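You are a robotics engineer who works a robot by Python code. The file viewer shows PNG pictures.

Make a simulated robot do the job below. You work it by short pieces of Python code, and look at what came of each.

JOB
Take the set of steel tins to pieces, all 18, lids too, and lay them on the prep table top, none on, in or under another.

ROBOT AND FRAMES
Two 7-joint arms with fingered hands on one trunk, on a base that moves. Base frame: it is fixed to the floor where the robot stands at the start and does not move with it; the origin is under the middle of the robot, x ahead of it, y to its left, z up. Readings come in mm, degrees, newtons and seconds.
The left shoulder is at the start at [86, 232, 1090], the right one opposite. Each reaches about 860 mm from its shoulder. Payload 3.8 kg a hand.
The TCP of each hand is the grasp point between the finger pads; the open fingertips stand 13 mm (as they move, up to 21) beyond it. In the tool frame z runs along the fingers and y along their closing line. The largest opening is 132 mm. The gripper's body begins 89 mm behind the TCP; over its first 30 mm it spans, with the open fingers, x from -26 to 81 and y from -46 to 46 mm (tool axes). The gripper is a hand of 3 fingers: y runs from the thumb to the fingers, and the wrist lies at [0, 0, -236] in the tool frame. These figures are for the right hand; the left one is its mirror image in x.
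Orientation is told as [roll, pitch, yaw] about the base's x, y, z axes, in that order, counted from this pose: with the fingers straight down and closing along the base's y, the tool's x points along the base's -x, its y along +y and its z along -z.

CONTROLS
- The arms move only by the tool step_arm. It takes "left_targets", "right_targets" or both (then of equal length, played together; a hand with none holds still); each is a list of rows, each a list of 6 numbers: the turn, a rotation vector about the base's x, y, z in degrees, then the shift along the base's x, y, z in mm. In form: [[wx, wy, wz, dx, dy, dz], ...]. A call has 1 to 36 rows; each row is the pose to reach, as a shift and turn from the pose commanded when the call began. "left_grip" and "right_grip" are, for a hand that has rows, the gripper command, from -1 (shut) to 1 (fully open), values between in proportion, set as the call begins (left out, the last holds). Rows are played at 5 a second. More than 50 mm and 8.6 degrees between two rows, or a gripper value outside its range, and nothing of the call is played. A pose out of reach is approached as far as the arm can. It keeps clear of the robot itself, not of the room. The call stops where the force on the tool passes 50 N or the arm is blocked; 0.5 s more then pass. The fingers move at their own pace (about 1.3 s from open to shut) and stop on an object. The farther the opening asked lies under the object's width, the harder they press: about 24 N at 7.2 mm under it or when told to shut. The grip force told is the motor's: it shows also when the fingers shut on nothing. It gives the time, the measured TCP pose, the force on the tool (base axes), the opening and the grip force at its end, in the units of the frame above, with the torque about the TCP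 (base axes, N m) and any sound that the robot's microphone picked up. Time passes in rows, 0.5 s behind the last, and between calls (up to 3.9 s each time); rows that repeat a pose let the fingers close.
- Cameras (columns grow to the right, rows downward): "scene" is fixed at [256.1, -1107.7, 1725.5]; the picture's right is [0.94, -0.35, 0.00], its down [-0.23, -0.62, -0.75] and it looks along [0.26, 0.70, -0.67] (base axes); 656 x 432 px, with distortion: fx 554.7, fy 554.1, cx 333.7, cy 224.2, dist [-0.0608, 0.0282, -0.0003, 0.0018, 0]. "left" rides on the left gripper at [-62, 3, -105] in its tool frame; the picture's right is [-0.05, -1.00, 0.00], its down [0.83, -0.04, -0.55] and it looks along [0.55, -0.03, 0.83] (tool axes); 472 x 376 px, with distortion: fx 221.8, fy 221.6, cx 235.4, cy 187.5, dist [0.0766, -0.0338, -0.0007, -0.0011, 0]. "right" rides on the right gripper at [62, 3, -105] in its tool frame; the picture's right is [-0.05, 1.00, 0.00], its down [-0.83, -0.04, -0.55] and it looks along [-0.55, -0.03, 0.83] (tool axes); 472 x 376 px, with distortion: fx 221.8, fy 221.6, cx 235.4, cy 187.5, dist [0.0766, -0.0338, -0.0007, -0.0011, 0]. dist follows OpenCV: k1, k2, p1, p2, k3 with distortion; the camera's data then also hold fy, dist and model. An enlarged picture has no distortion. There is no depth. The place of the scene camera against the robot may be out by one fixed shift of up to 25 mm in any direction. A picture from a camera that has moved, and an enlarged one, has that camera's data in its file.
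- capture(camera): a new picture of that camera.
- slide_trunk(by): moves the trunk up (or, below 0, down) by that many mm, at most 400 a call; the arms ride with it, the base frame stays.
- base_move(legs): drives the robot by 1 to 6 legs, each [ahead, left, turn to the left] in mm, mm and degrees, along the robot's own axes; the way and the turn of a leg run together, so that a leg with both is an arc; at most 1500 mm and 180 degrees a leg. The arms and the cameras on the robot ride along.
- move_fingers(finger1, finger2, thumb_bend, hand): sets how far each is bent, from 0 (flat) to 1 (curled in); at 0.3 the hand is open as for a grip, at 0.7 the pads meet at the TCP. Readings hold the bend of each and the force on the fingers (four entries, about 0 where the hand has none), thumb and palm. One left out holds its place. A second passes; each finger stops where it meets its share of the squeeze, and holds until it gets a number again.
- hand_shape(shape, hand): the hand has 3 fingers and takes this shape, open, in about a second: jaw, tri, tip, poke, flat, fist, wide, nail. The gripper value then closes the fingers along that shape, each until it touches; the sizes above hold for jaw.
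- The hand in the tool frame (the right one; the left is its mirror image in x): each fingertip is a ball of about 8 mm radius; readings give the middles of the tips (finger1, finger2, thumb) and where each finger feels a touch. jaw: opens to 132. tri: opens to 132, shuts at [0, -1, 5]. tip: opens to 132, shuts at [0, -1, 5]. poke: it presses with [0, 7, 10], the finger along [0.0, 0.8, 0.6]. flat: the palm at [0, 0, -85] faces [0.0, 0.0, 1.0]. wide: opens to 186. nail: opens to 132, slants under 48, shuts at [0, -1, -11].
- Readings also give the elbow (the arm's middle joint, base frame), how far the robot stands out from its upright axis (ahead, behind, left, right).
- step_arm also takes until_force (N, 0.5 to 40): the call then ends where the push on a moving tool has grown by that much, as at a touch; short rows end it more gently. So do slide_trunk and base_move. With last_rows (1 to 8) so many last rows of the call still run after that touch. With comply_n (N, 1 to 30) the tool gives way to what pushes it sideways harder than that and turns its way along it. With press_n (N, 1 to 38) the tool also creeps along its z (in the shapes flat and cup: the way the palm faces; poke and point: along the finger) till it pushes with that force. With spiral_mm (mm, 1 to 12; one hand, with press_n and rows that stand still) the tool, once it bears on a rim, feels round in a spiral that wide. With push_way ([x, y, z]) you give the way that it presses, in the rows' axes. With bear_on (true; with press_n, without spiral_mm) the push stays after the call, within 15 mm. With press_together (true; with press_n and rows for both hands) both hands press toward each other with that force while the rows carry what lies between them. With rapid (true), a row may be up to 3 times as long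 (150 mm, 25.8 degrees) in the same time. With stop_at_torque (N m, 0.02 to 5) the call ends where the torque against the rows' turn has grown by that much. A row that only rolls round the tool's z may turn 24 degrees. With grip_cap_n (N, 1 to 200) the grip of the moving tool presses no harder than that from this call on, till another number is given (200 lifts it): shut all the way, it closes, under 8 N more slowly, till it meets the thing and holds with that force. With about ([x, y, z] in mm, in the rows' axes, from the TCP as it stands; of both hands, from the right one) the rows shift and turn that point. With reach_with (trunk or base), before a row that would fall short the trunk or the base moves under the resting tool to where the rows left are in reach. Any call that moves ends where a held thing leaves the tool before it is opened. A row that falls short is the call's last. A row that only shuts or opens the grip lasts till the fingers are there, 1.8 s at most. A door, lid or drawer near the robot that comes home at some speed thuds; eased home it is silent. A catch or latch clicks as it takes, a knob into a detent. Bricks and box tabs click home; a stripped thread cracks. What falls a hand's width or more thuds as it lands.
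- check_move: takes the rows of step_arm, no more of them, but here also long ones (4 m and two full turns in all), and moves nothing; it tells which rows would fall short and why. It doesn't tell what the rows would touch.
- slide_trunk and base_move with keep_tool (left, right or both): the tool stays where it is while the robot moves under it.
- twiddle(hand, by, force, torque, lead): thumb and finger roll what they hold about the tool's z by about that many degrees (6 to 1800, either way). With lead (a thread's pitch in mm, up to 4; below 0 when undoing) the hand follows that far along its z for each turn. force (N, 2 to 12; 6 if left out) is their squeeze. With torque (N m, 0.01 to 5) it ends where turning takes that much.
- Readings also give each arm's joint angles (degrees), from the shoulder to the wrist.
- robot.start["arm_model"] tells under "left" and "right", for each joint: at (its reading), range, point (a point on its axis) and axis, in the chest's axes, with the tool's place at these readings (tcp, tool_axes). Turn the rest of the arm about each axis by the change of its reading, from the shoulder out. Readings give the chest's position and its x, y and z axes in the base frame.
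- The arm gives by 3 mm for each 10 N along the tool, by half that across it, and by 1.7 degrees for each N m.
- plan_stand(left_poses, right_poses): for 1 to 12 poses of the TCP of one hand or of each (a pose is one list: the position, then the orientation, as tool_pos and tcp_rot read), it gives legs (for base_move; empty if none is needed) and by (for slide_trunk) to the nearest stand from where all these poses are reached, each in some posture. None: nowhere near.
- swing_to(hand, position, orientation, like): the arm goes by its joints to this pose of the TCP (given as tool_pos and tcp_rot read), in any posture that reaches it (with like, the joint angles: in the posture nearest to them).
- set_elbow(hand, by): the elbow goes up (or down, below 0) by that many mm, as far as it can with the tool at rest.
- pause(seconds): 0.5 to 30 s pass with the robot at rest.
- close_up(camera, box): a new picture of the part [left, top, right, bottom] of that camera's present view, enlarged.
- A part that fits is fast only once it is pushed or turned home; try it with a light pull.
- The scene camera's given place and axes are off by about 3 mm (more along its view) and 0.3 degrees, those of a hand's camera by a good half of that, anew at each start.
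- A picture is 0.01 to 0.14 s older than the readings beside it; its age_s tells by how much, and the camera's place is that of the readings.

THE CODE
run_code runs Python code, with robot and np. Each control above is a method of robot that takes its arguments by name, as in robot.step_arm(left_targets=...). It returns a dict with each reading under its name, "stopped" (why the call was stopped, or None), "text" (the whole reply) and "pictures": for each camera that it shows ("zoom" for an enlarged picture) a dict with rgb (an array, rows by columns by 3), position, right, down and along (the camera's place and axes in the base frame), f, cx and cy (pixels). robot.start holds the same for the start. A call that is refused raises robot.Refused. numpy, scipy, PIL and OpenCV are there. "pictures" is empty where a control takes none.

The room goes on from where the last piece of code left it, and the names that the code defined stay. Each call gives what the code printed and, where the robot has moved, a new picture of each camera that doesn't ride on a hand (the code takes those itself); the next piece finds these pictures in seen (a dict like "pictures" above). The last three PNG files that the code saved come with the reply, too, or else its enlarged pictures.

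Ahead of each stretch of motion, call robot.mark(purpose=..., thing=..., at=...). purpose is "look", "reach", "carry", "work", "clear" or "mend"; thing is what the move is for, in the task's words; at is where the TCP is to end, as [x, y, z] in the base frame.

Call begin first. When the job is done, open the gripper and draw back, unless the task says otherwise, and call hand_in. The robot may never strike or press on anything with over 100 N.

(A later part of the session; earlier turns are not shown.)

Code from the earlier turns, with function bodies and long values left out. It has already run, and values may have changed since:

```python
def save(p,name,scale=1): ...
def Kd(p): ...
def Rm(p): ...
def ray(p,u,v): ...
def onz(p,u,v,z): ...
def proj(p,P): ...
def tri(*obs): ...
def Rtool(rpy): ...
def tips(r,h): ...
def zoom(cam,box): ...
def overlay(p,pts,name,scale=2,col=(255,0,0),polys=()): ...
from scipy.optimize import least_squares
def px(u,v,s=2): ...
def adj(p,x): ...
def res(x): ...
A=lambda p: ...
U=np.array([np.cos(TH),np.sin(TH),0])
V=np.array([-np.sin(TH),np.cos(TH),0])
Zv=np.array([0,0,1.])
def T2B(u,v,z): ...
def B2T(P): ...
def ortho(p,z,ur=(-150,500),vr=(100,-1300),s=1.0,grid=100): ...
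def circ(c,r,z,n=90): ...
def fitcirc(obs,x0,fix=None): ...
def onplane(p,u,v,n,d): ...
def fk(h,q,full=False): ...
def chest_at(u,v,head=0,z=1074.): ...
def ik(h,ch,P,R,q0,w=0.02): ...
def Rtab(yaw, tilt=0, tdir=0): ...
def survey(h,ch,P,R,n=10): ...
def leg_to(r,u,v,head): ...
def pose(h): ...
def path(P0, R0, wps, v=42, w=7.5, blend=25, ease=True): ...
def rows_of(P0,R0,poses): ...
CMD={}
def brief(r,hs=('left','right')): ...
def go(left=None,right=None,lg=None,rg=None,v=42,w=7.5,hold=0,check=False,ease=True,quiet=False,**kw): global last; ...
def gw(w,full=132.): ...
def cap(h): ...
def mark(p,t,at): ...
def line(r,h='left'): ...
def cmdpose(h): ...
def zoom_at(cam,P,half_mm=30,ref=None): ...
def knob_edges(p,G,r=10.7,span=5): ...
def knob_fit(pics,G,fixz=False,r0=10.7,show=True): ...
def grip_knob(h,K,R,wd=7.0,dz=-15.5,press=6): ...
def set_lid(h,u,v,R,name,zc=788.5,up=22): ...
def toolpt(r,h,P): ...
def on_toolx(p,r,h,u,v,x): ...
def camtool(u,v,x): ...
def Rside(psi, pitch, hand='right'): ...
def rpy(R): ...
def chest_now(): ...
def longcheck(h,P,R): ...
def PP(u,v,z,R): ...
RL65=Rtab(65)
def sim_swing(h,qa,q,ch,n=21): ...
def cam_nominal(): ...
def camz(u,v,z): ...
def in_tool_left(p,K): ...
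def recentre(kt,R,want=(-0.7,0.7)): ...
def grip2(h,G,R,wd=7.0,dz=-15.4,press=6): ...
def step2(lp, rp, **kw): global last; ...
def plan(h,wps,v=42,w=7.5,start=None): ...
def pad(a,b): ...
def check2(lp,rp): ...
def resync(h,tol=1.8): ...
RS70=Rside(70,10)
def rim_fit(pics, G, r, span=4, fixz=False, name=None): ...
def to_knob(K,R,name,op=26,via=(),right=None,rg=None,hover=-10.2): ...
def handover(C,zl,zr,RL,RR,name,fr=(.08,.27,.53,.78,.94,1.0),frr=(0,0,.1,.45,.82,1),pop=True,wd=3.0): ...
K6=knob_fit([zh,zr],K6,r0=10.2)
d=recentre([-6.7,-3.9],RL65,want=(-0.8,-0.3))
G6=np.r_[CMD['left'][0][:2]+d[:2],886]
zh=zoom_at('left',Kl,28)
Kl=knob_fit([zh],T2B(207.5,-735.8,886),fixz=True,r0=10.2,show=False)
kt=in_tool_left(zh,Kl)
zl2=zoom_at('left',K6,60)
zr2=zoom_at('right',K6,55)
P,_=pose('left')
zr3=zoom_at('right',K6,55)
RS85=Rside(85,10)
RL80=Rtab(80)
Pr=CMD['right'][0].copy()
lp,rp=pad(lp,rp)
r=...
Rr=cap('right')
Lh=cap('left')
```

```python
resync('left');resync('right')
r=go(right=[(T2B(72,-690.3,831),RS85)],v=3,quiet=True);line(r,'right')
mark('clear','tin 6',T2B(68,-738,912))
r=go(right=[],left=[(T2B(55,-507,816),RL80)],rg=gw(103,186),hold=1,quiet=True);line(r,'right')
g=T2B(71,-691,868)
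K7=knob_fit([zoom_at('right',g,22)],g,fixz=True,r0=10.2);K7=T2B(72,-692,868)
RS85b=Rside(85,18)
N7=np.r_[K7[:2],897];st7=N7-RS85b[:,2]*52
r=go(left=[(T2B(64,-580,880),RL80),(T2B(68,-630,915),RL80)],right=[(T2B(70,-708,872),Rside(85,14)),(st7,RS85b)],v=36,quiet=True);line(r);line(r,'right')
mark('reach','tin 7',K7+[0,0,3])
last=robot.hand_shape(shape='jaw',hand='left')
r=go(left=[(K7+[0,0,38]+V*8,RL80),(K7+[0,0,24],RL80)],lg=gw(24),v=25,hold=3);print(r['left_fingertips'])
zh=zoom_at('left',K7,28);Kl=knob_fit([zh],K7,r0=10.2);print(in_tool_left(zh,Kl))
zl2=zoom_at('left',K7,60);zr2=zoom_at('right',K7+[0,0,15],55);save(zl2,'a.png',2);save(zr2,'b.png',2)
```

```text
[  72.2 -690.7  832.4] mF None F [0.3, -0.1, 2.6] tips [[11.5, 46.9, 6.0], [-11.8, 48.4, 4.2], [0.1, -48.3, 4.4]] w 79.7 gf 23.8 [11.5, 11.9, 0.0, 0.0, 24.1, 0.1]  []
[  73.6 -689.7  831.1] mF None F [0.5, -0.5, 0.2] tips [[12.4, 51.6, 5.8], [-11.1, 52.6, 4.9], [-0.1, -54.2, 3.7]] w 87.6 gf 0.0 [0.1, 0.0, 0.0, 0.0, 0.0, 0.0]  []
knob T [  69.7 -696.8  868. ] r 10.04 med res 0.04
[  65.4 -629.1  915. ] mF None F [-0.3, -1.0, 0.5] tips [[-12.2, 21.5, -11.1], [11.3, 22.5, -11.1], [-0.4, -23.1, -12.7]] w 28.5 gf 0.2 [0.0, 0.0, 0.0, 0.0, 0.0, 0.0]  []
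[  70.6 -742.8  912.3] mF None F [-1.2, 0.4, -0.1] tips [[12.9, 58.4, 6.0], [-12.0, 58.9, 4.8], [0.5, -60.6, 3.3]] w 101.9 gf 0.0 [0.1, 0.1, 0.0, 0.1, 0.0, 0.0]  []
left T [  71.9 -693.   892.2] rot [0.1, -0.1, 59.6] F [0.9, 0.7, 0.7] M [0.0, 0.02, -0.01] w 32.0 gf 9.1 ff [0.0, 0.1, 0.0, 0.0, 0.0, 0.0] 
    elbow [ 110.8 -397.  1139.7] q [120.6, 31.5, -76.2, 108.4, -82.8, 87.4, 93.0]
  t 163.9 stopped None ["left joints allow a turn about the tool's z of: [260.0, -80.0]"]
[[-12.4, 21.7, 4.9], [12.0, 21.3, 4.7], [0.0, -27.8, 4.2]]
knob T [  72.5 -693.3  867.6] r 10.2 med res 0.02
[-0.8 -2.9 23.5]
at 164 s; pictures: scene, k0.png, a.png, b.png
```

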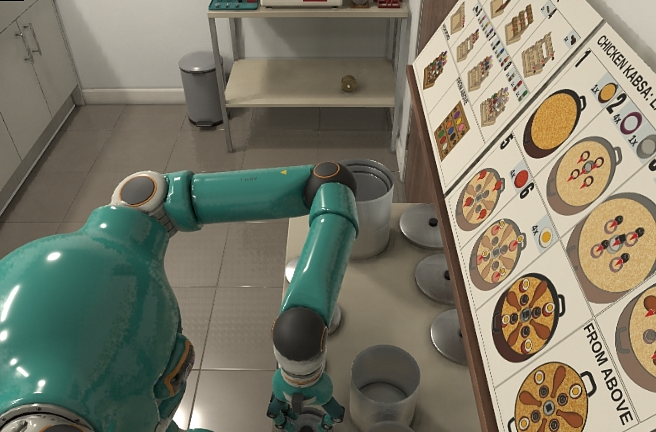

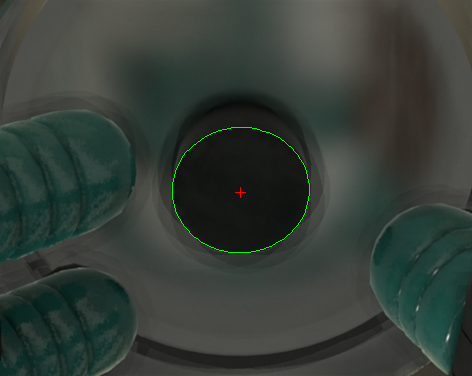

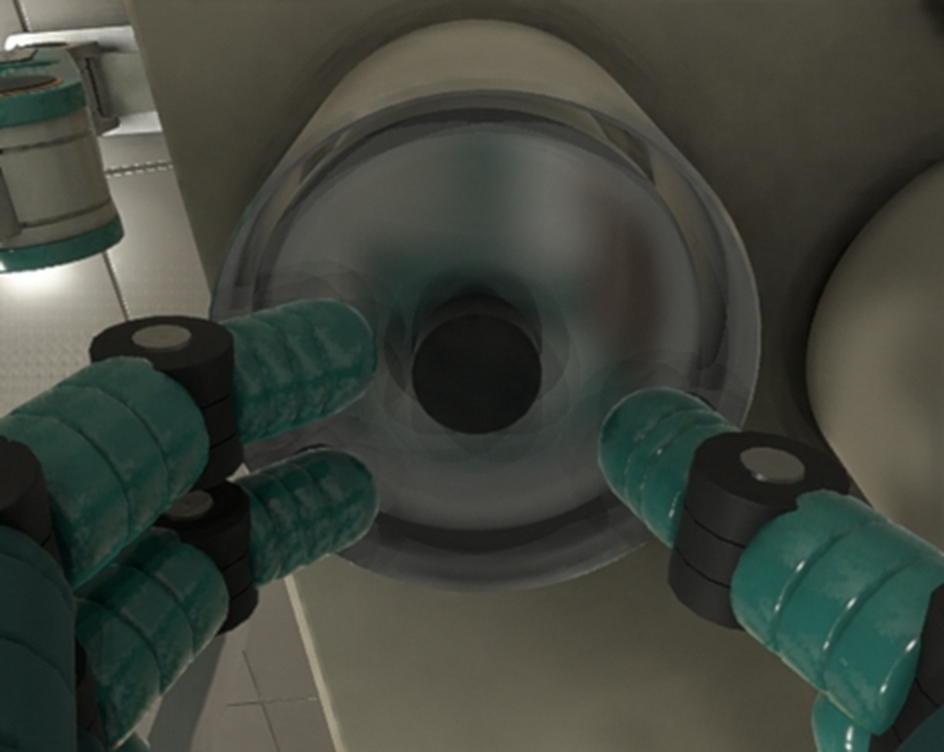

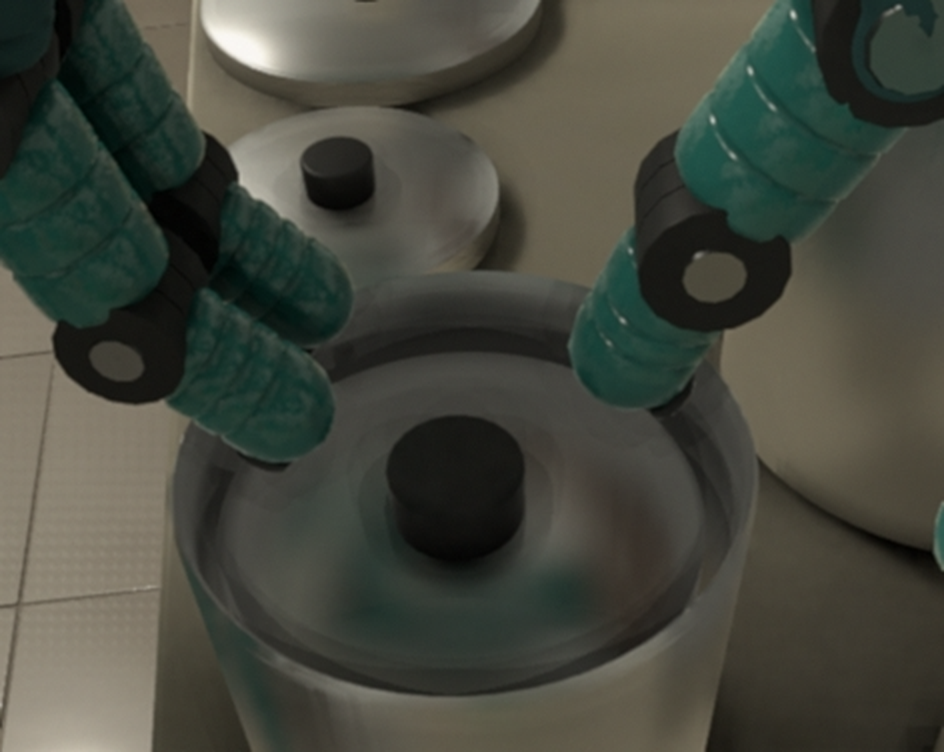

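```python
resync('left')
d=recentre([-0.8,-2.9],RL80,want=(-0.8,-0.6));G7=np.r_[CMD['left'][0][:2]+d[:2],867.6];print(B2T(G7))
r=go(left=[(np.r_[G7[:2],884],RL80),(np.r_[G7[:2],868],RL80)],v=6,until_force=4,quiet=True);line(r)
zh=zoom_at('left',K7,28);Kl=knob_fit([zh],Kl,fixz=True,r0=10.2,show=False);print(in_tool_left(zh,Kl))
r=go(left=[],lg=gw(9),hold=6,press_n=8,quiet=True);line(r)
zr2=zoom_at('right',K7+[0,0,10],45);save(zr2,'a.png',2)
P,_=pose('left');CMD['left']=(np.r_[G7[:2],P[2]-0.4*r['left_contact_force'][2]],RL80)
mark('carry','tin 7',np.r_[G7[:2],950])
r=go(left=[(CMD['left'][0]+[0,0,14],RL80)],v=5,hold=2,quiet=True);line(r)
zr3=zoom_at('right',K7+[0,0,10],45);save(zr3,'b.png',2)
```

```text
[  74.3 -692.4  867.6]
[  74.4 -693.4  869.9] mF None F [-0.3, 0.1, 2.2] tips [[-12.3, 19.7, 5.0], [11.8, 19.8, 5.2], [-0.3, -20.9, 3.4]] w 23.7 gf 0.0 [0.1, 0.0, 0.0, 0.0, 1.9, 0.0]  []
knob T [  73.  -692.   867.6] r 10.17 med res 0.03
[-0.5 -0.1  0.5]
[  74.3 -692.6  867.7] mF [1.02, 0.32, 7.89] F [2.2, 1.3, 7.6] tips [[-11.4, 12.5, 2.9], [12.1, 14.8, 3.3], [0.4, -13.7, 3.4]] w 17.3 gf 23.9 [8.9, 15.5, 0.0, 0.1, 22.5, 0.1]  []
[  73.7 -692.1  878.8] mF [-0.3, -0.14, -2.15] F [-0.4, 0.1, -2.3] tips [[-11.4, 12.5, 2.9], [11.7, 15.5, 4.6], [0.4, -13.7, 3.4]] w 15.2 gf 21.4 [8.3, 11.2, 0.0, 0.1, 16.6, 0.0]  []
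at 170 s; pictures: scene, a.png, b.png
```

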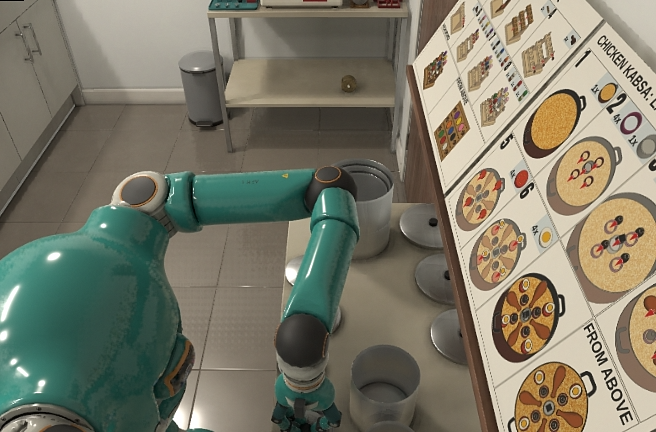

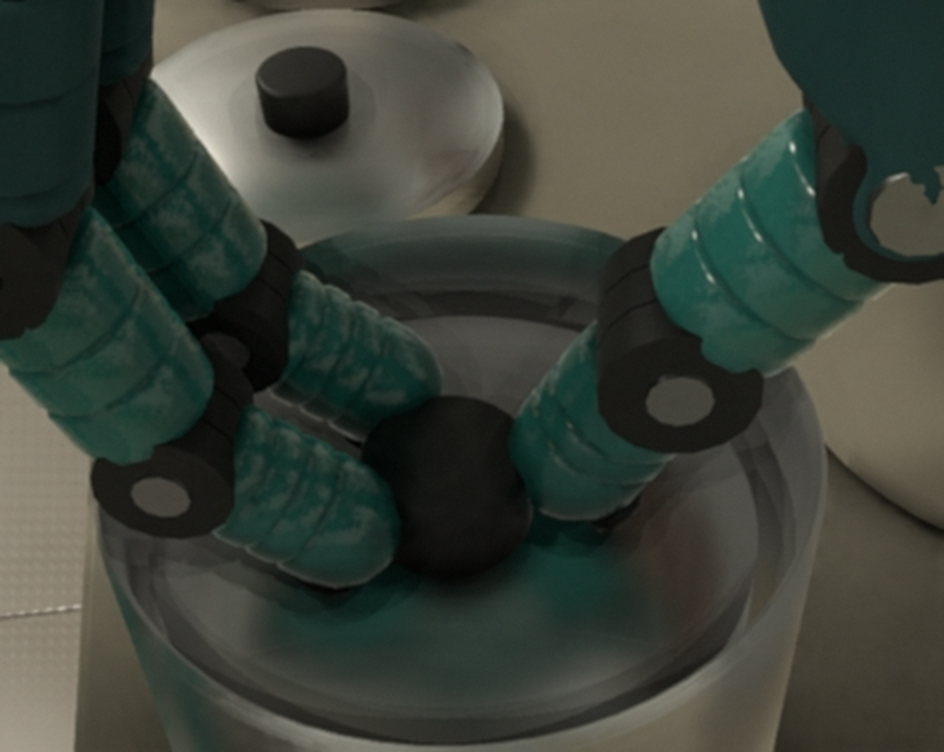

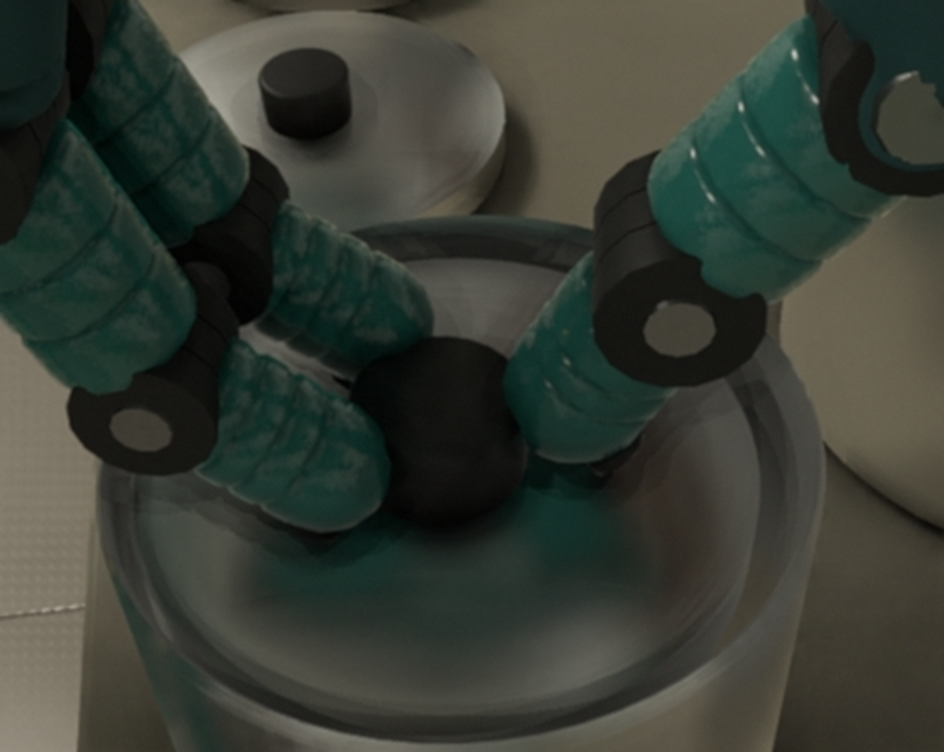

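```python
r=handover(T2B(73,-692.3,0),947.5,897,RL80,RS85b,'tin 7',pop=False)
Rr=cap('right');save(Rr,'a.png',2)
if r is not None and r['right_grasp_force']>20:
    mark('work','lid of tin 7',T2B(73,-692,963))
    r=go(left=[(CMD['left'][0]+[0,0,15],RL80)],v=3.5,hold=1,quiet=True);line(r);line(r,'right')
Rr=cap('right');save(Rr,'r.png',2);Lh=cap('left');save(Lh,'l.png',2)
```

```text
[  73.1 -693.4  945.5] mF None F [-1.0, -0.2, -1.5] tips [[-11.4, 12.5, 2.9], [11.7, 15.5, 4.6], [0.4, -13.7, 3.4]] w 15.2 gf 21.1 [8.2, 11.0, 0.0, 0.1, 16.5, 0.1]  []
[  77.5 -691.   894.1] mF None F [0.2, 0.2, -0.5] tips [[12.9, 58.4, 6.0], [-12.0, 58.9, 4.8], [0.5, -60.6, 3.3]] w 101.9 gf 0.1 [0.1, 0.0, 0.0, 0.0, 0.0, 0.0]  []
[  73.5 -693.6  945.5] mF [0.23, -0.18, -2.16] F [0.7, -1.3, -1.6] tips [[-11.4, 12.5, 2.9], [11.7, 15.5, 4.6], [0.4, -13.7, 3.4]] w 15.2 gf 20.7 [7.2, 11.3, 0.0, 0.1, 17.3, 0.0]  []
[  74.9 -690.9  895. ] mF [-0.13, 0.13, 0.03] F [-0.9, 0.8, 0.6] tips [[12.3, 37.2, 5.5], [-12.0, 37.8, 4.9], [-0.4, -45.0, 4.0]] w 64.5 gf 23.7 [11.0, 11.0, 0.0, 0.0, 22.8, 0.0]  []
left T [  72.  -692.8  961.7] rot [0.0, -0.2, 59.6] F [0.6, -0.8, 0.0] M [0.0, 0.01, -0.01] w 8.4 gf 0.1 ff [0.0, 0.0, 0.1, 0.0, 0.0, 0.1] 
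    elbow [ 102.3 -397.2 1175.5] q [126.1, 32.9, -70.5, 105.6, -75.5, 93.0, 91.3]
  t 175.7 stopped stopped in row 7 (left hand): the held thing left the tool; the commanded pose is now the measured one ["left joints allow a turn about the tool's z of: [260.0, -110.0]", 'stopped in row 7 (left hand): the held thing left the tool; the commanded pose is now the measured one']
[  72.  -692.8  961.7] mF None F [0.6, -0.8, 0.0] tips [[-12.4, 12.0, 4.6], [11.7, 12.7, 4.8], [0.2, -13.2, 4.0]] w 8.4 gf 0.1 [0.0, 0.0, 0.1, 0.0, 0.0, 0.1] stopped in row 7 (left hand): the held thing left the tool; the commanded pose is now the measured one []
[  74.8 -690.9  894. ] mF None F [-0.5, 0.5, -0.6] tips [[12.3, 37.2, 5.5], [-11.6, 36.9, 5.2], [-0.4, -45.0, 4.0]] w 64.2 gf 24.1 [12.0, 12.5, 0.0, 0.0, 23.9, 0.0] stopped in row 7 (left hand): the held thing left the tool; the commanded pose is now the measured one []
at 176 s; pictures: scene, a.png, r.png, l.png
```

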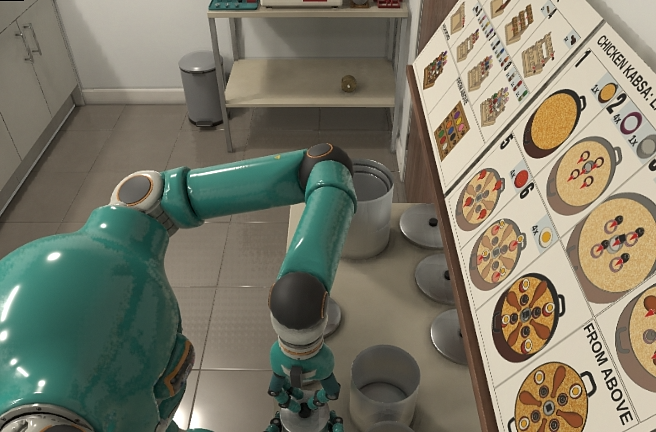

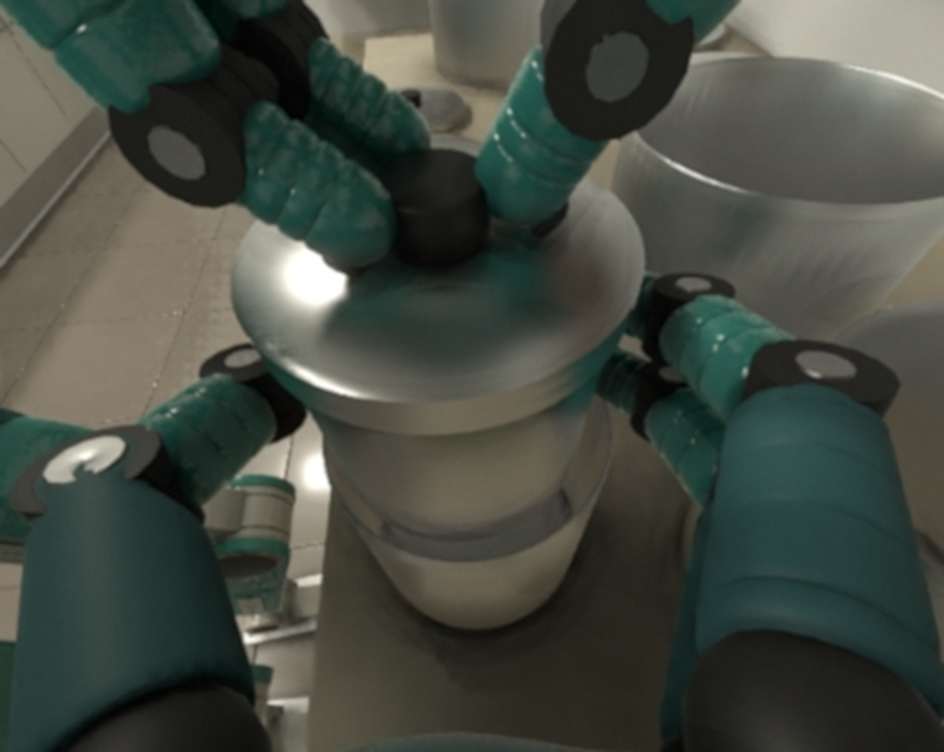

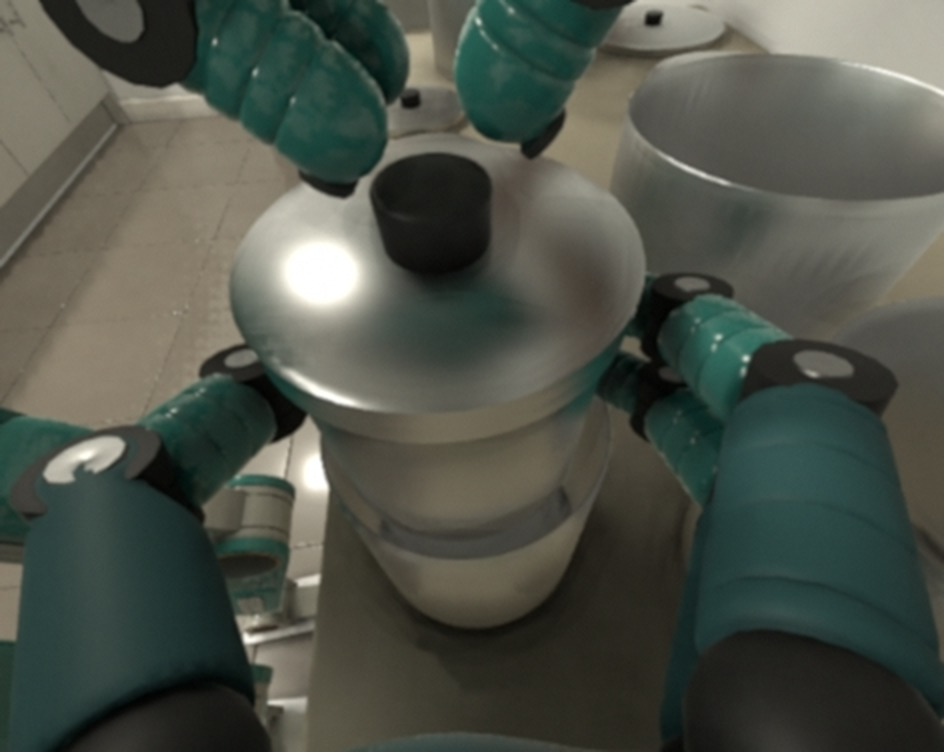

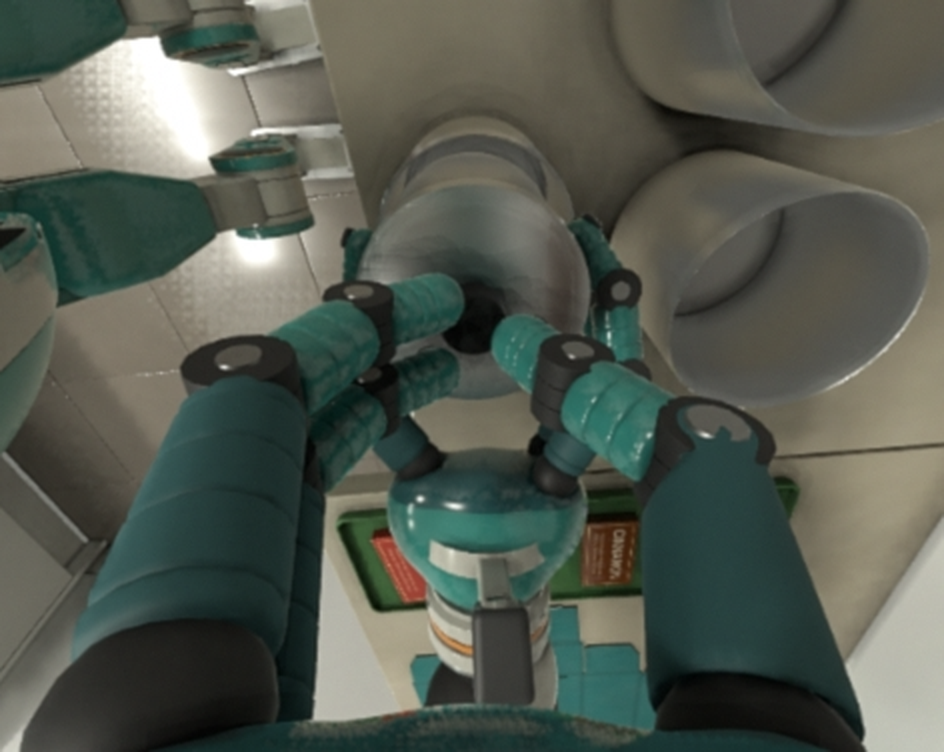

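```python
mark('mend','lid of tin 7',T2B(73,-692,930))
g=T2B(72.5,-693,943.5);K7b=knob_fit([zoom_at('left',g,28),zoom_at('right',g,20)],g,r0=10.2,show=False)
last=robot.hand_shape(shape='nail',hand='left');CMD['left']=(pose('left')[0],RL80)
r=go(left=[(T2B(73,-692.5,957),RL80)],lg=gw(26),hold=8,quiet=True);line(r)
if r['left_gripper_width']>40: r=go(left=[],hold=2,quiet=True);line(r)
zh=zoom_at('left',g,28);Kl=knob_fit([zh],g,r0=10.2);kt=in_tool_left(zh,Kl);print(kt)
Rr=cap('right');save(Rr,'r.png',2)
```

```text
knob T [  68.  -695.5  944.1] r 10.25 med res 0.11
[  74.3 -692.6  956.3] mF [-0.04, 0.08, -0.18] F [-0.3, -0.1, -0.3] tips [[-12.8, 20.7, -11.4], [12.1, 21.2, -11.3], [0.0, -22.9, -12.0]] w 28.0 gf 6.0 [0.0, 0.0, 0.0, 0.0, 0.0, 0.0]  []
knob T [  72.1 -693.9  945.7] r 10.2 med res 0.01
[ 0.6 -0.2 10.8]
at 179 s; pictures: scene, k0.png, r.png
```

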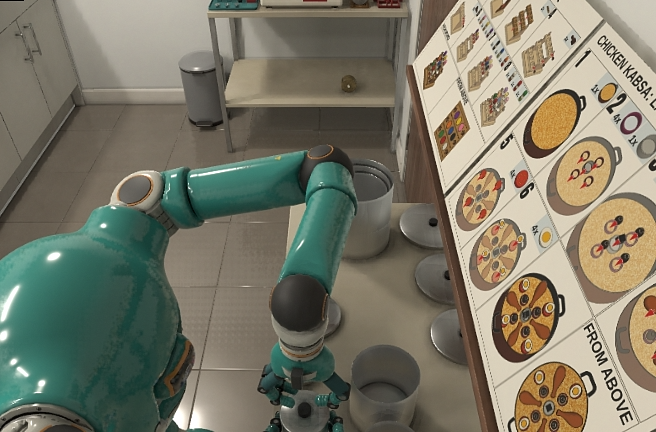

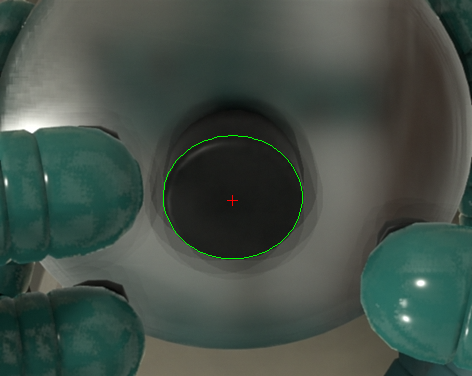

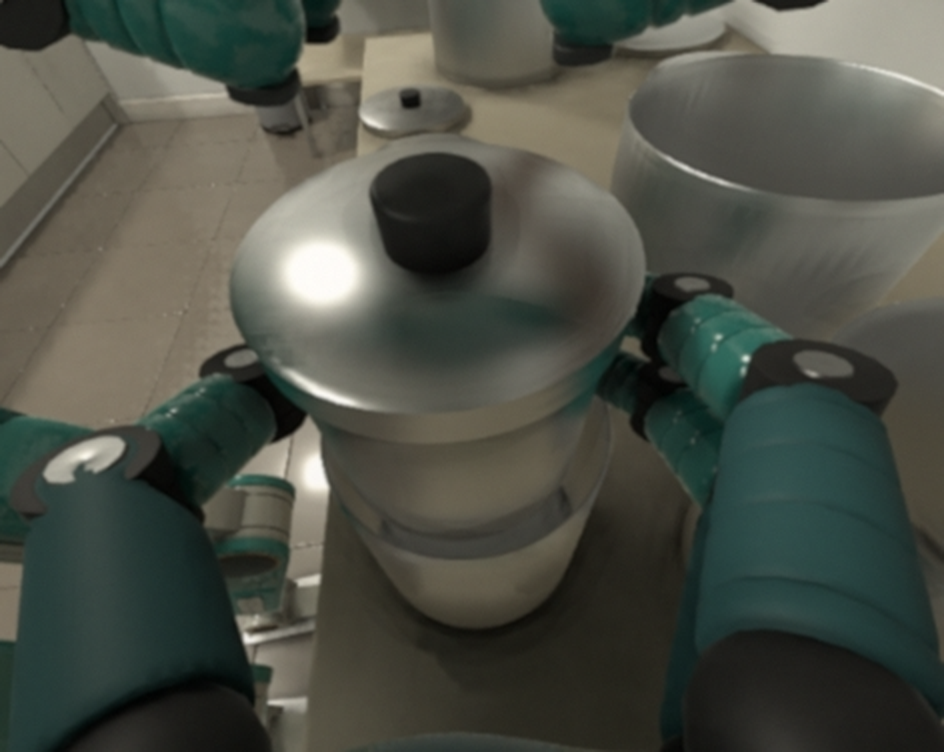

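```python
def nail_pop(kt,R,name,want=(-1.9,-0.3),press=5,up=19,fast=True):
    P=CMD['left'][0].copy();G=P+recentre(kt,R,want=want);zc=P[2]-(kt[2]+17)
    if fast: r=go(left=[(np.r_[G[:2],zc+18],R),(np.r_[G[:2],zc+6],R)],v=14,quiet=True)
    r=go(left=[(np.r_[G[:2],zc-4],R)],v=5,until_force=2.5,quiet=True);line(r)
    r=go(left=[],lg=gw(5),hold=6,press_n=press,quiet=True);line(r);line(r,'right')
    P,_=pose('left');CMD['left']=(np.r_[G[:2],P[2]-0.4*r['left_contact_force'][2]],R)
    mark('work',name,CMD['left'][0]+[0,0,up])
    r=go(left=[(CMD['left'][0]+[0,0,up+5],R)],v=4.5,hold=1,quiet=True);line(r);line(r,'right')
    return r
r=nail_pop(kt,RL80,'lid of tin 7')
Rr=cap('right');save(Rr,'r.png',2);Lh=cap('left');save(Lh,'l.png',2)
```

```text
left T [  74.8 -695.   928.7] rot [0.1, -0.2, 59.6] F [0.6, 0.4, 0.7] M [0.01, 0.0, 0.03] w 25.5 gf 0.1 ff [0.2, 0.2, 0.0, 0.0, 0.1, 0.1] 
    elbow [ 106.5 -398.9 1156.1] q [123.3, 31.9, -73.0, 106.6, -79.1, 90.6, 92.0]
  t 181.3 stopped stopped in row 3 (left hand): the force on the tool changed by as much as was asked; the commanded pose now lies on the row's line, as far along as the tool got ["left joints allow a turn about the tool's z of: [260.0, -80.0]", "stopped in row 3 (left hand): the force on the tool changed by as much as was asked; the commanded pose now lies on the row's line, as far along as the tool got"]
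[  74.8 -695.   928.7] mF None F [0.6, 0.4, 0.7] tips [[-12.8, 20.7, -11.4], [11.2, 20.6, -9.9], [0.1, -22.0, -11.4]] w 25.5 gf 0.1 [0.2, 0.2, 0.0, 0.0, 0.1, 0.1] stopped in row 3 (left hand): the force on the tool changed by as much as was asked; the commanded pose now lies on the row's line, as far along as the tool got []
[  73.6 -694.9  925.9] mF [-0.11, 0.54, 4.91] F [-0.9, -0.2, 6.1] tips [[-11.3, 13.4, -10.6], [12.5, 14.5, -11.3], [-0.5, -14.4, -13.4]] w 13.5 gf 24.2 [12.7, 10.8, 0.1, 0.0, 20.9, 0.0]  []
[  77.4 -691.7  893.1] mF [0.04, -0.8, -1.43] F [0.3, -1.3, -1.3] tips [[12.5, 35.6, 4.8], [-11.6, 36.9, 5.2], [-0.4, -45.0, 4.0]] w 64.2 gf 24.3 [11.8, 12.6, 0.1, 0.0, 23.7, 0.1]  []
[  73.  -695.8  947.8] mF None F [-0.3, 0.5, -0.2] tips [[-11.3, 13.4, -10.6], [12.5, 14.5, -11.3], [-0.5, -14.4, -13.4]] w 12.7 gf 16.8 [8.5, 8.1, 0.1, 0.0, 15.5, 0.0]  ['heard: pop']
[  75.4 -692.4  893.6] mF None F [0.4, -0.7, -0.2] tips [[12.5, 35.6, 4.8], [-11.6, 36.9, 5.2], [-0.4, -45.0, 4.0]] w 64.2 gf 24.0 [12.1, 12.1, 0.0, 0.0, 23.8, 0.0]  ['heard: pop']
at 186 s; pictures: scene, r.png, l.png
```

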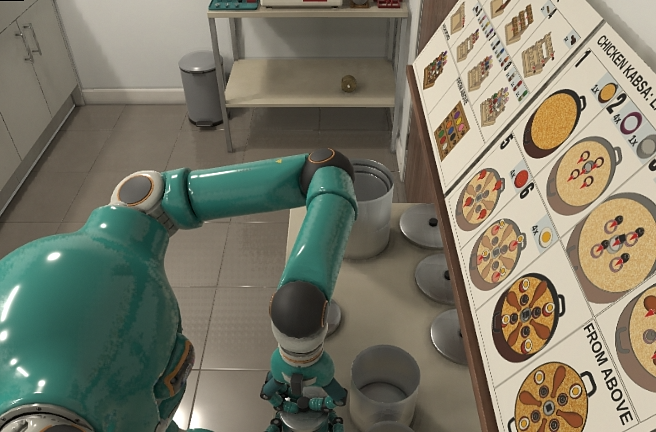

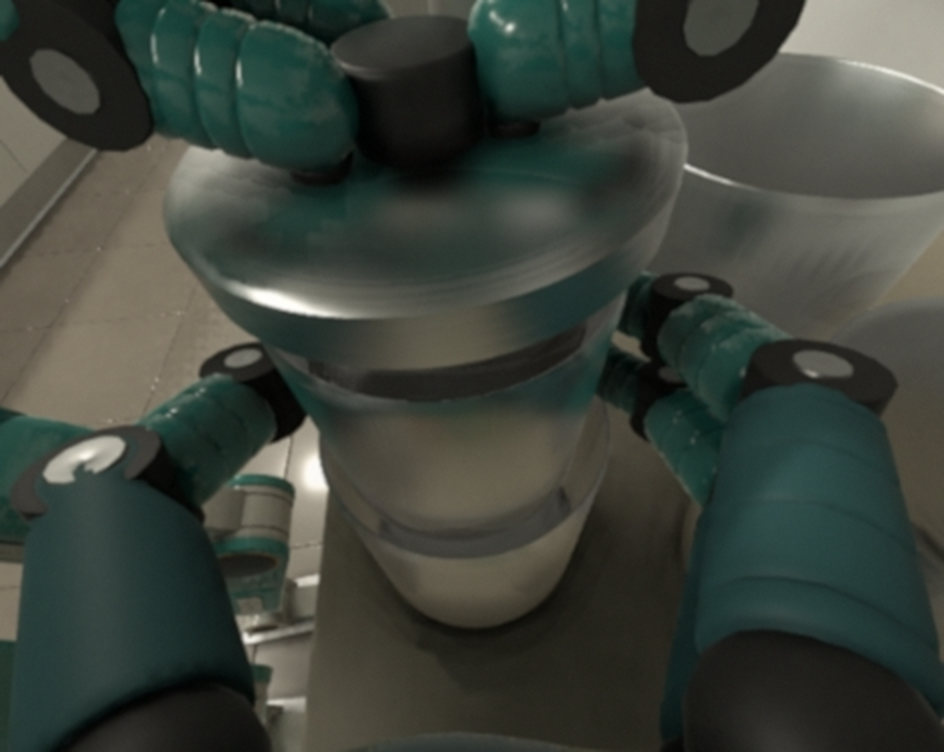

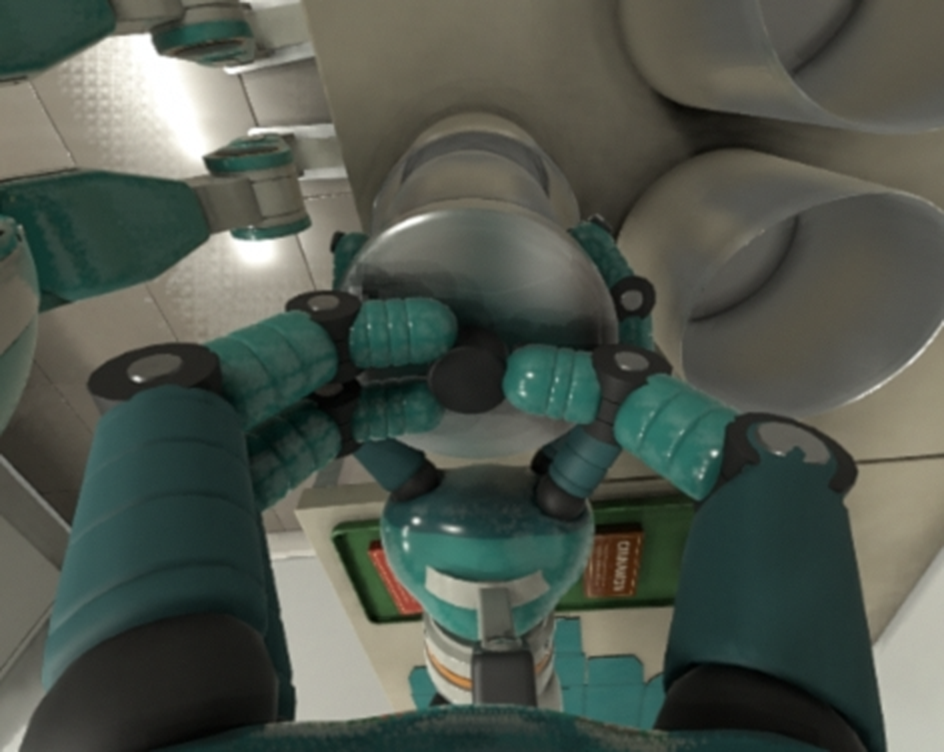

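```python
resync('right')
Pl=CMD['left'][0].copy();Pr=CMD['right'][0].copy()
lp=plan('left',[(T2B(68,-665,962),RL80),(T2B(55,-605,930),RL80),(T2B(52,-597,880),RL80),(T2B(52,-597,795),RL80)],v=32)
rp=[(Pr+[0,0,1],RS85b),(Pr+[0,0,10],RS85b)]
rp+=plan('right',[(Pr+[0,0,27],RS85b),(T2B(73,-770,920),RS85b),(T2B(72,-790,890),RS85b),(T2B(72,-790,823),RS85b)],v=28,start=rp[-1])
lp,rp=pad(lp,rp)
for a,b in zip(lp,rp): print(B2T(a[0]),B2T(b[0]))
print(robot.plan_stand(left_poses=[PP(72,-790,850,RL80),PP(72,-790,930,RL80)])['text'])
if check2(lp,rp):
    mark('carry','tin 7 and its lid',T2B(72,-790,815))
    r=step2(lp,rp,left_grip=gw(8.2));brief(r)
    if r['stopped'] is None:
        r=go(left=[(T2B(52,-597,782),RL80)],v=6,until_force=2.5,quiet=True);line(r)
        r=go(left=[],right=[(T2B(72,-790,808),RS85b)],lg=gw(28),v=6,until_force=4,quiet=True);line(r);line(r,'right')
Rr=cap('right');save(Rr,'r.png',2);Lh=cap('left');save(Lh,'l.png',2)
```

```text
[  70.3 -680.3  954.6] [  75.4 -692.4  894.6]
[  65.6 -654.   956.2] [  75.4 -692.4  903.6]
[  60.  -628.2  942.4] [  75.4 -692.4  917.2]
[  54.8 -604.5  927. ] [  74.7 -713.7  920.4]
[  53.1 -599.8  897.6] [  74.  -738.4  920.2]
[  52. -597.  868.] [  73.2 -763.1  920.1]
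[  52.  -597.   838.2] [  72.5 -779.9  905.2]
[  52.  -597.   808.4] [  72.  -790.   883.5]
[  52. -597.  795.] [  72.  -790.   858.8]
[  52. -597.  795.] [  72.  -790.   834.1]
[  52. -597.  795.] [  72. -790.  823.]
legs: []
by: 0.0
11 rows: ['every row is in reach']
left T [  53.  -596.6  796.5] rot [0.1, -0.1, 59.5] F [0.0, 0.2, -0.8] M [-0.01, -0.02, 0.0] w 12.6 gf 11.2 ff [6.7, 6.2, 0.0, 0.0, 11.7, 0.0] 
    elbow [ 101.7 -305.2 1076.1] q [105.7, 44.1, -81.9, 125.3, -97.9, 82.8, 94.8]
right T [  72.  -788.7  821.7] rot [0.7, 72.2, -115.0] F [-0.4, -0.2, -1.6] M [0.03, 0.01, 0.02] w 62.3 gf 23.6 ff [11.3, 11.2, 0.0, 0.1, 22.4, 0.1] 
    elbow [ -100.  -1172.6  1100.8] q [74.9, 94.2, -91.6, 121.3, 11.7, 35.4, 131.4]
  t 188.2 stopped None ["left joints allow a turn about the tool's z of: [260.0, -80.0]", "right joints allow a turn about the tool's z of: [60.0, -360.0]"]
left T [  52.6 -597.5  788.9] rot [0.1, -0.1, 59.5] F [1.2, 0.6, 1.1] M [0.02, 0.03, 0.0] w 13.6 gf 14.3 ff [7.7, 7.5, 0.0, 0.0, 12.3, 0.0] 
    elbow [  97.4 -305.6 1067.9] q [104.8, 43.8, -82.5, 124.8, -99.1, 82.5, 94.5]
  t 189.5 stopped stopped in row 4 (left hand): the force on the tool changed by as much as was asked; the commanded pose now lies on the row's line, as far along as the tool got ["left joints allow a turn about the tool's z of: [260.0, -80.0]", "stopped in row 4 (left hand): the force on the tool changed by as much as was asked; the commanded pose now lies on the row's line, as far along as the tool got"]
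[  52.6 -597.5  788.9] mF None F [1.2, 0.6, 1.1] tips [[-12.1, 13.2, -11.4], [12.5, 14.5, -11.3], [-0.2, -16.1, -12.1]] w 13.6 gf 14.3 [7.7, 7.5, 0.0, 0.0, 12.3, 0.0] stopped in row 4 (left hand): the force on the tool changed by as much as was asked; the commanded pose now lies on the row's line, as far along as the tool got []
left T [  52.  -597.4  789.1] rot [0.1, -0.1, 59.5] F [-1.4, 1.3, 1.0] M [0.01, -0.03, -0.01] w 25.3 gf 0.0 ff [0.0, 0.0, 0.1, 0.0, 0.9, 0.1] 
    elbow [  97.4 -305.6 1067.9] q [104.9, 43.8, -82.5, 124.9, -99.1, 82.5, 94.6]
right T [  72.1 -788.8  821.7] rot [0.7, 72.0, -114.9] F [0.1, 0.5, -1.4] M [-0.02, 0.0, -0.03] w 61.8 gf 23.6 ff [11.4, 11.0, 0.1, 0.1, 22.3, 0.1] 
    elbow [  -99.4 -1171.4  1097.7] q [74.9, 94.2, -91.6, 121.4, 11.5, 35.2, 131.6]
  t 190.5 stopped stopped in row 3 (right hand): the force on the tool changed by as much as was asked; the commanded pose now lies on the row's line, as far along as the tool got ["left joints allow a turn about the tool's z of: [260.0, -80.0]", "right joints allow a turn about the tool's z of: [60.0, -360.0]", "stopped in row 3 (right hand): the force on the tool changed by as much as was asked; the commanded pose now lies on the row's line, as far along as the tool got"]
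[  52.  -597.4  789.1] mF None F [-1.4, 1.3, 1.0] tips [[-11.8, 20.9, -11.3], [11.8, 22.3, -11.6], [-0.7, -24.4, -12.3]] w 25.3 gf 0.0 [0.0, 0.0, 0.1, 0.0, 0.9, 0.1] stopped in row 3 (right hand): the force on the tool changed by as much as was asked; the commanded pose now lies on the row's line, as far along as the tool got []
[  72.1 -788.8  821.7] mF None F [0.1, 0.5, -1.4] tips [[12.2, 35.9, 5.6], [-12.1, 36.0, 5.5], [0.5, -44.0, 4.0]] w 61.8 gf 23.6 [11.4, 11.0, 0.1, 0.1, 22.3, 0.1] stopped in row 3 (right hand): the force on the tool changed by as much as was asked; the commanded pose now lies on the row's line, as far along as the tool got []
at 191 s; pictures: scene, r.png, l.png
```

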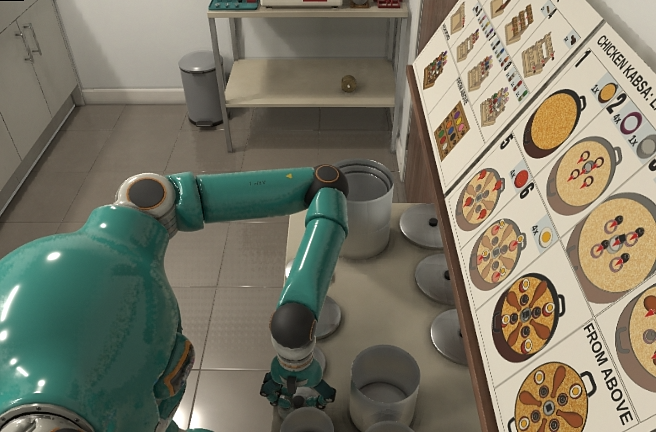

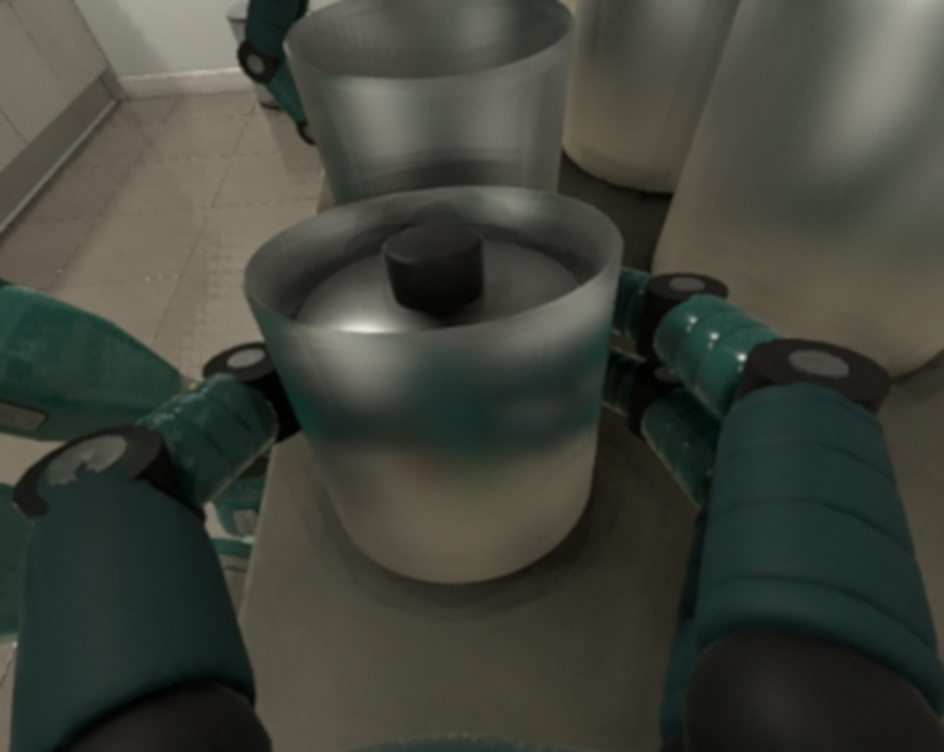

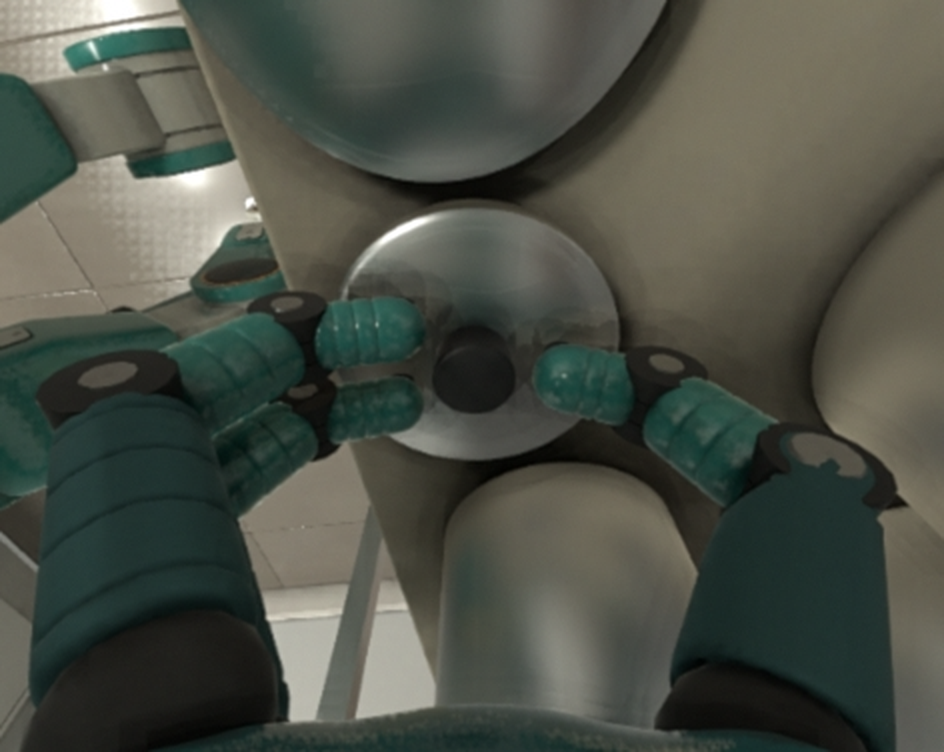

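```python
def circ3(c,n,r,m=90):
    n=n/np.linalg.norm(n);a=np.cross(n,[1,0,0.]);a/=np.linalg.norm(a);b=np.cross(n,a);t=np.linspace(0,2*np.pi,m)
    return c+r*(np.cos(t)[:,None]*a+np.sin(t)[:,None]*b)
def fit3(obs,c0,r,n0=Zv):
    rays=[ray(*o) for o in obs];a=np.cross(n0,U+0.01*V);a/=np.linalg.norm(a);b=np.cross(n0,a)
    def f(x):
        n=n0+x[3]*a+x[4]*b;n/=np.linalg.norm(n);c=x[:3]
        return [np.linalg.norm(o+w*((c-o)@n)/(w@n)-c)-r for o,w in rays]
    s=least_squares(f,np.r_[c0,0,0]);n=n0+s.x[3]*a+s.x[4]*b;n/=np.linalg.norm(n)
    return s.x[:3],n,np.abs(s.fun).max()
zr=zoom('right',[100,70,330,305]);save(zr,'a.png',2)
c,n,e=fit3([(Rr,*px(*q)) for q in[(245,275),(265,243),(340,206),(420,190),(490,186),(570,200),(622,240),(590,283),(500,320),(380,336),(290,322)]],T2B(72,-792,858),33)
print(B2T(c),np.round([n@U,n@V,n[2]],3).tolist(),np.degrees(np.arccos(n[2])),e)
print(proj(Rr,circ3(c-n*73,n,33,9))*2)
overlay(Rr,[c],'b.png',polys=[circ3(c,n,33),circ3(c-n*73,n,33)])
```

```text
[  64.2 -797.1  863.9] [-0.002, 0.24, 0.971] 13.901298603303635 0.6083688861931904
[[424.6 417. ]
 [364.9 461.6]
 [350.7 535.3]
 [414.5 598.3]
 [523.5 588.9]
 [581.5 515.4]
 [561.1 444.6]
 [498.  410.6]
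 [424.6 417. ]]
at 191 s; pictures: a.png, b.png
```

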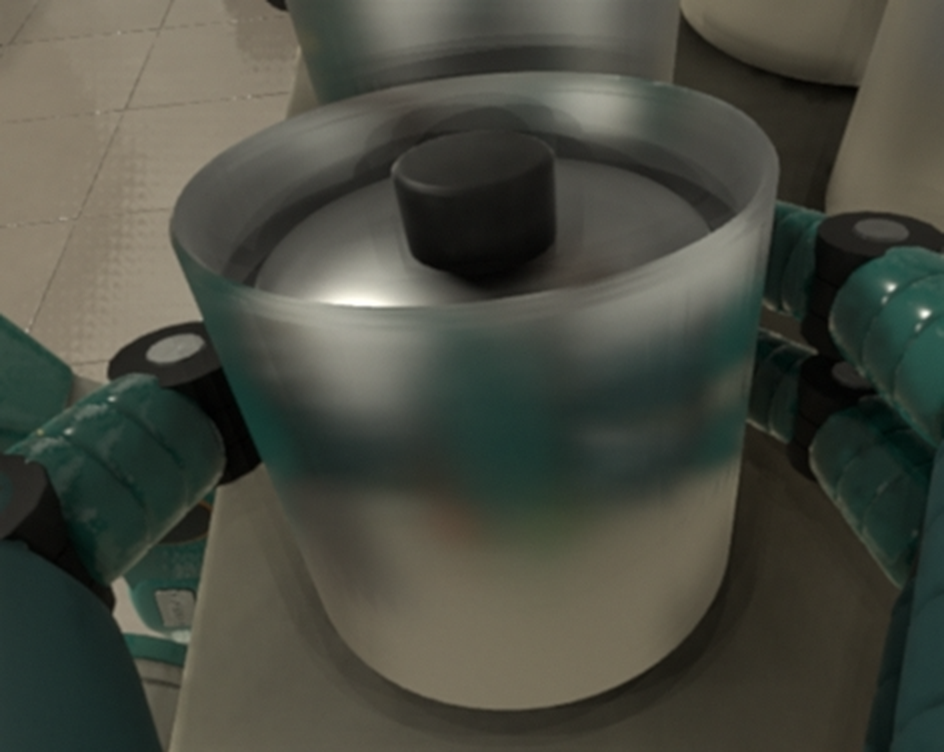

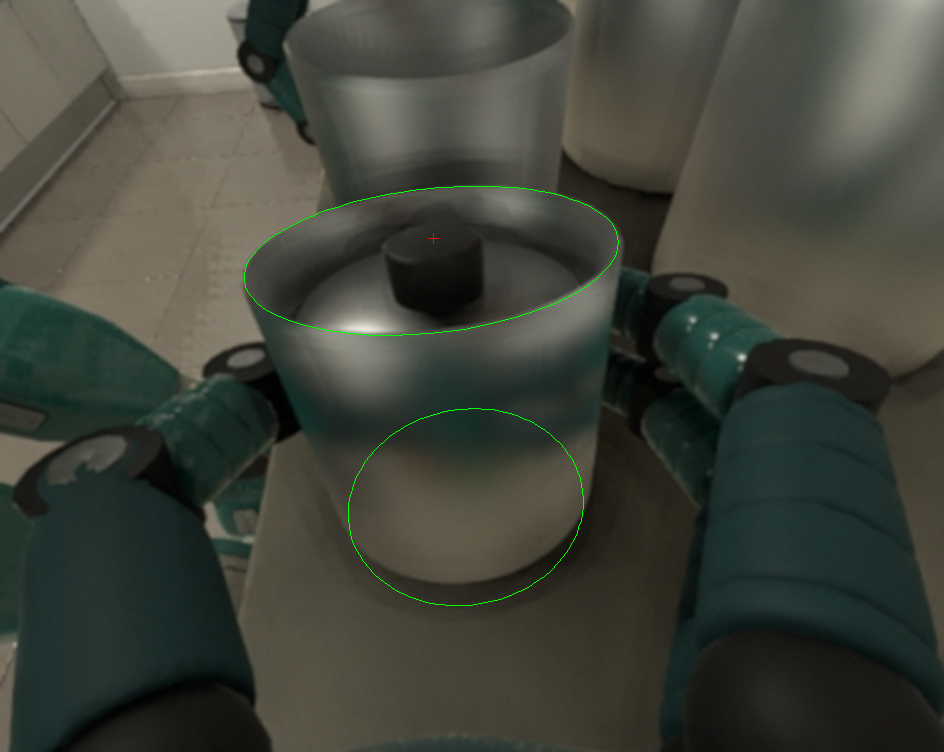

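```python
resync('left');resync('right')
mark('carry','tin 7',T2B(72,-797,814))
r=go(right=[(T2B(72,-797,814.5),RS85b)],left=[(T2B(52,-596,812),RL80)],rg=gw(60,186),v=3,quiet=True) if False else None
r=go(right=[(T2B(72,-797,814.5),RS85b)],rg=gw(59.8,186),v=3,hold=1,quiet=True);line(r,'right')
Rr=cap('right');save(Rr,'r.png',2)
```

```text
[  70.3 -795.9  816.7] mF None F [0.0, 1.2, 1.8] tips [[12.4, 34.5, 4.5], [-12.2, 37.1, 4.5], [0.5, -44.0, 4.0]] w 62.3 gf 9.2 [3.4, 4.9, 0.1, 0.0, 7.9, 0.1]  []
at 192 s; pictures: scene, r.png
```

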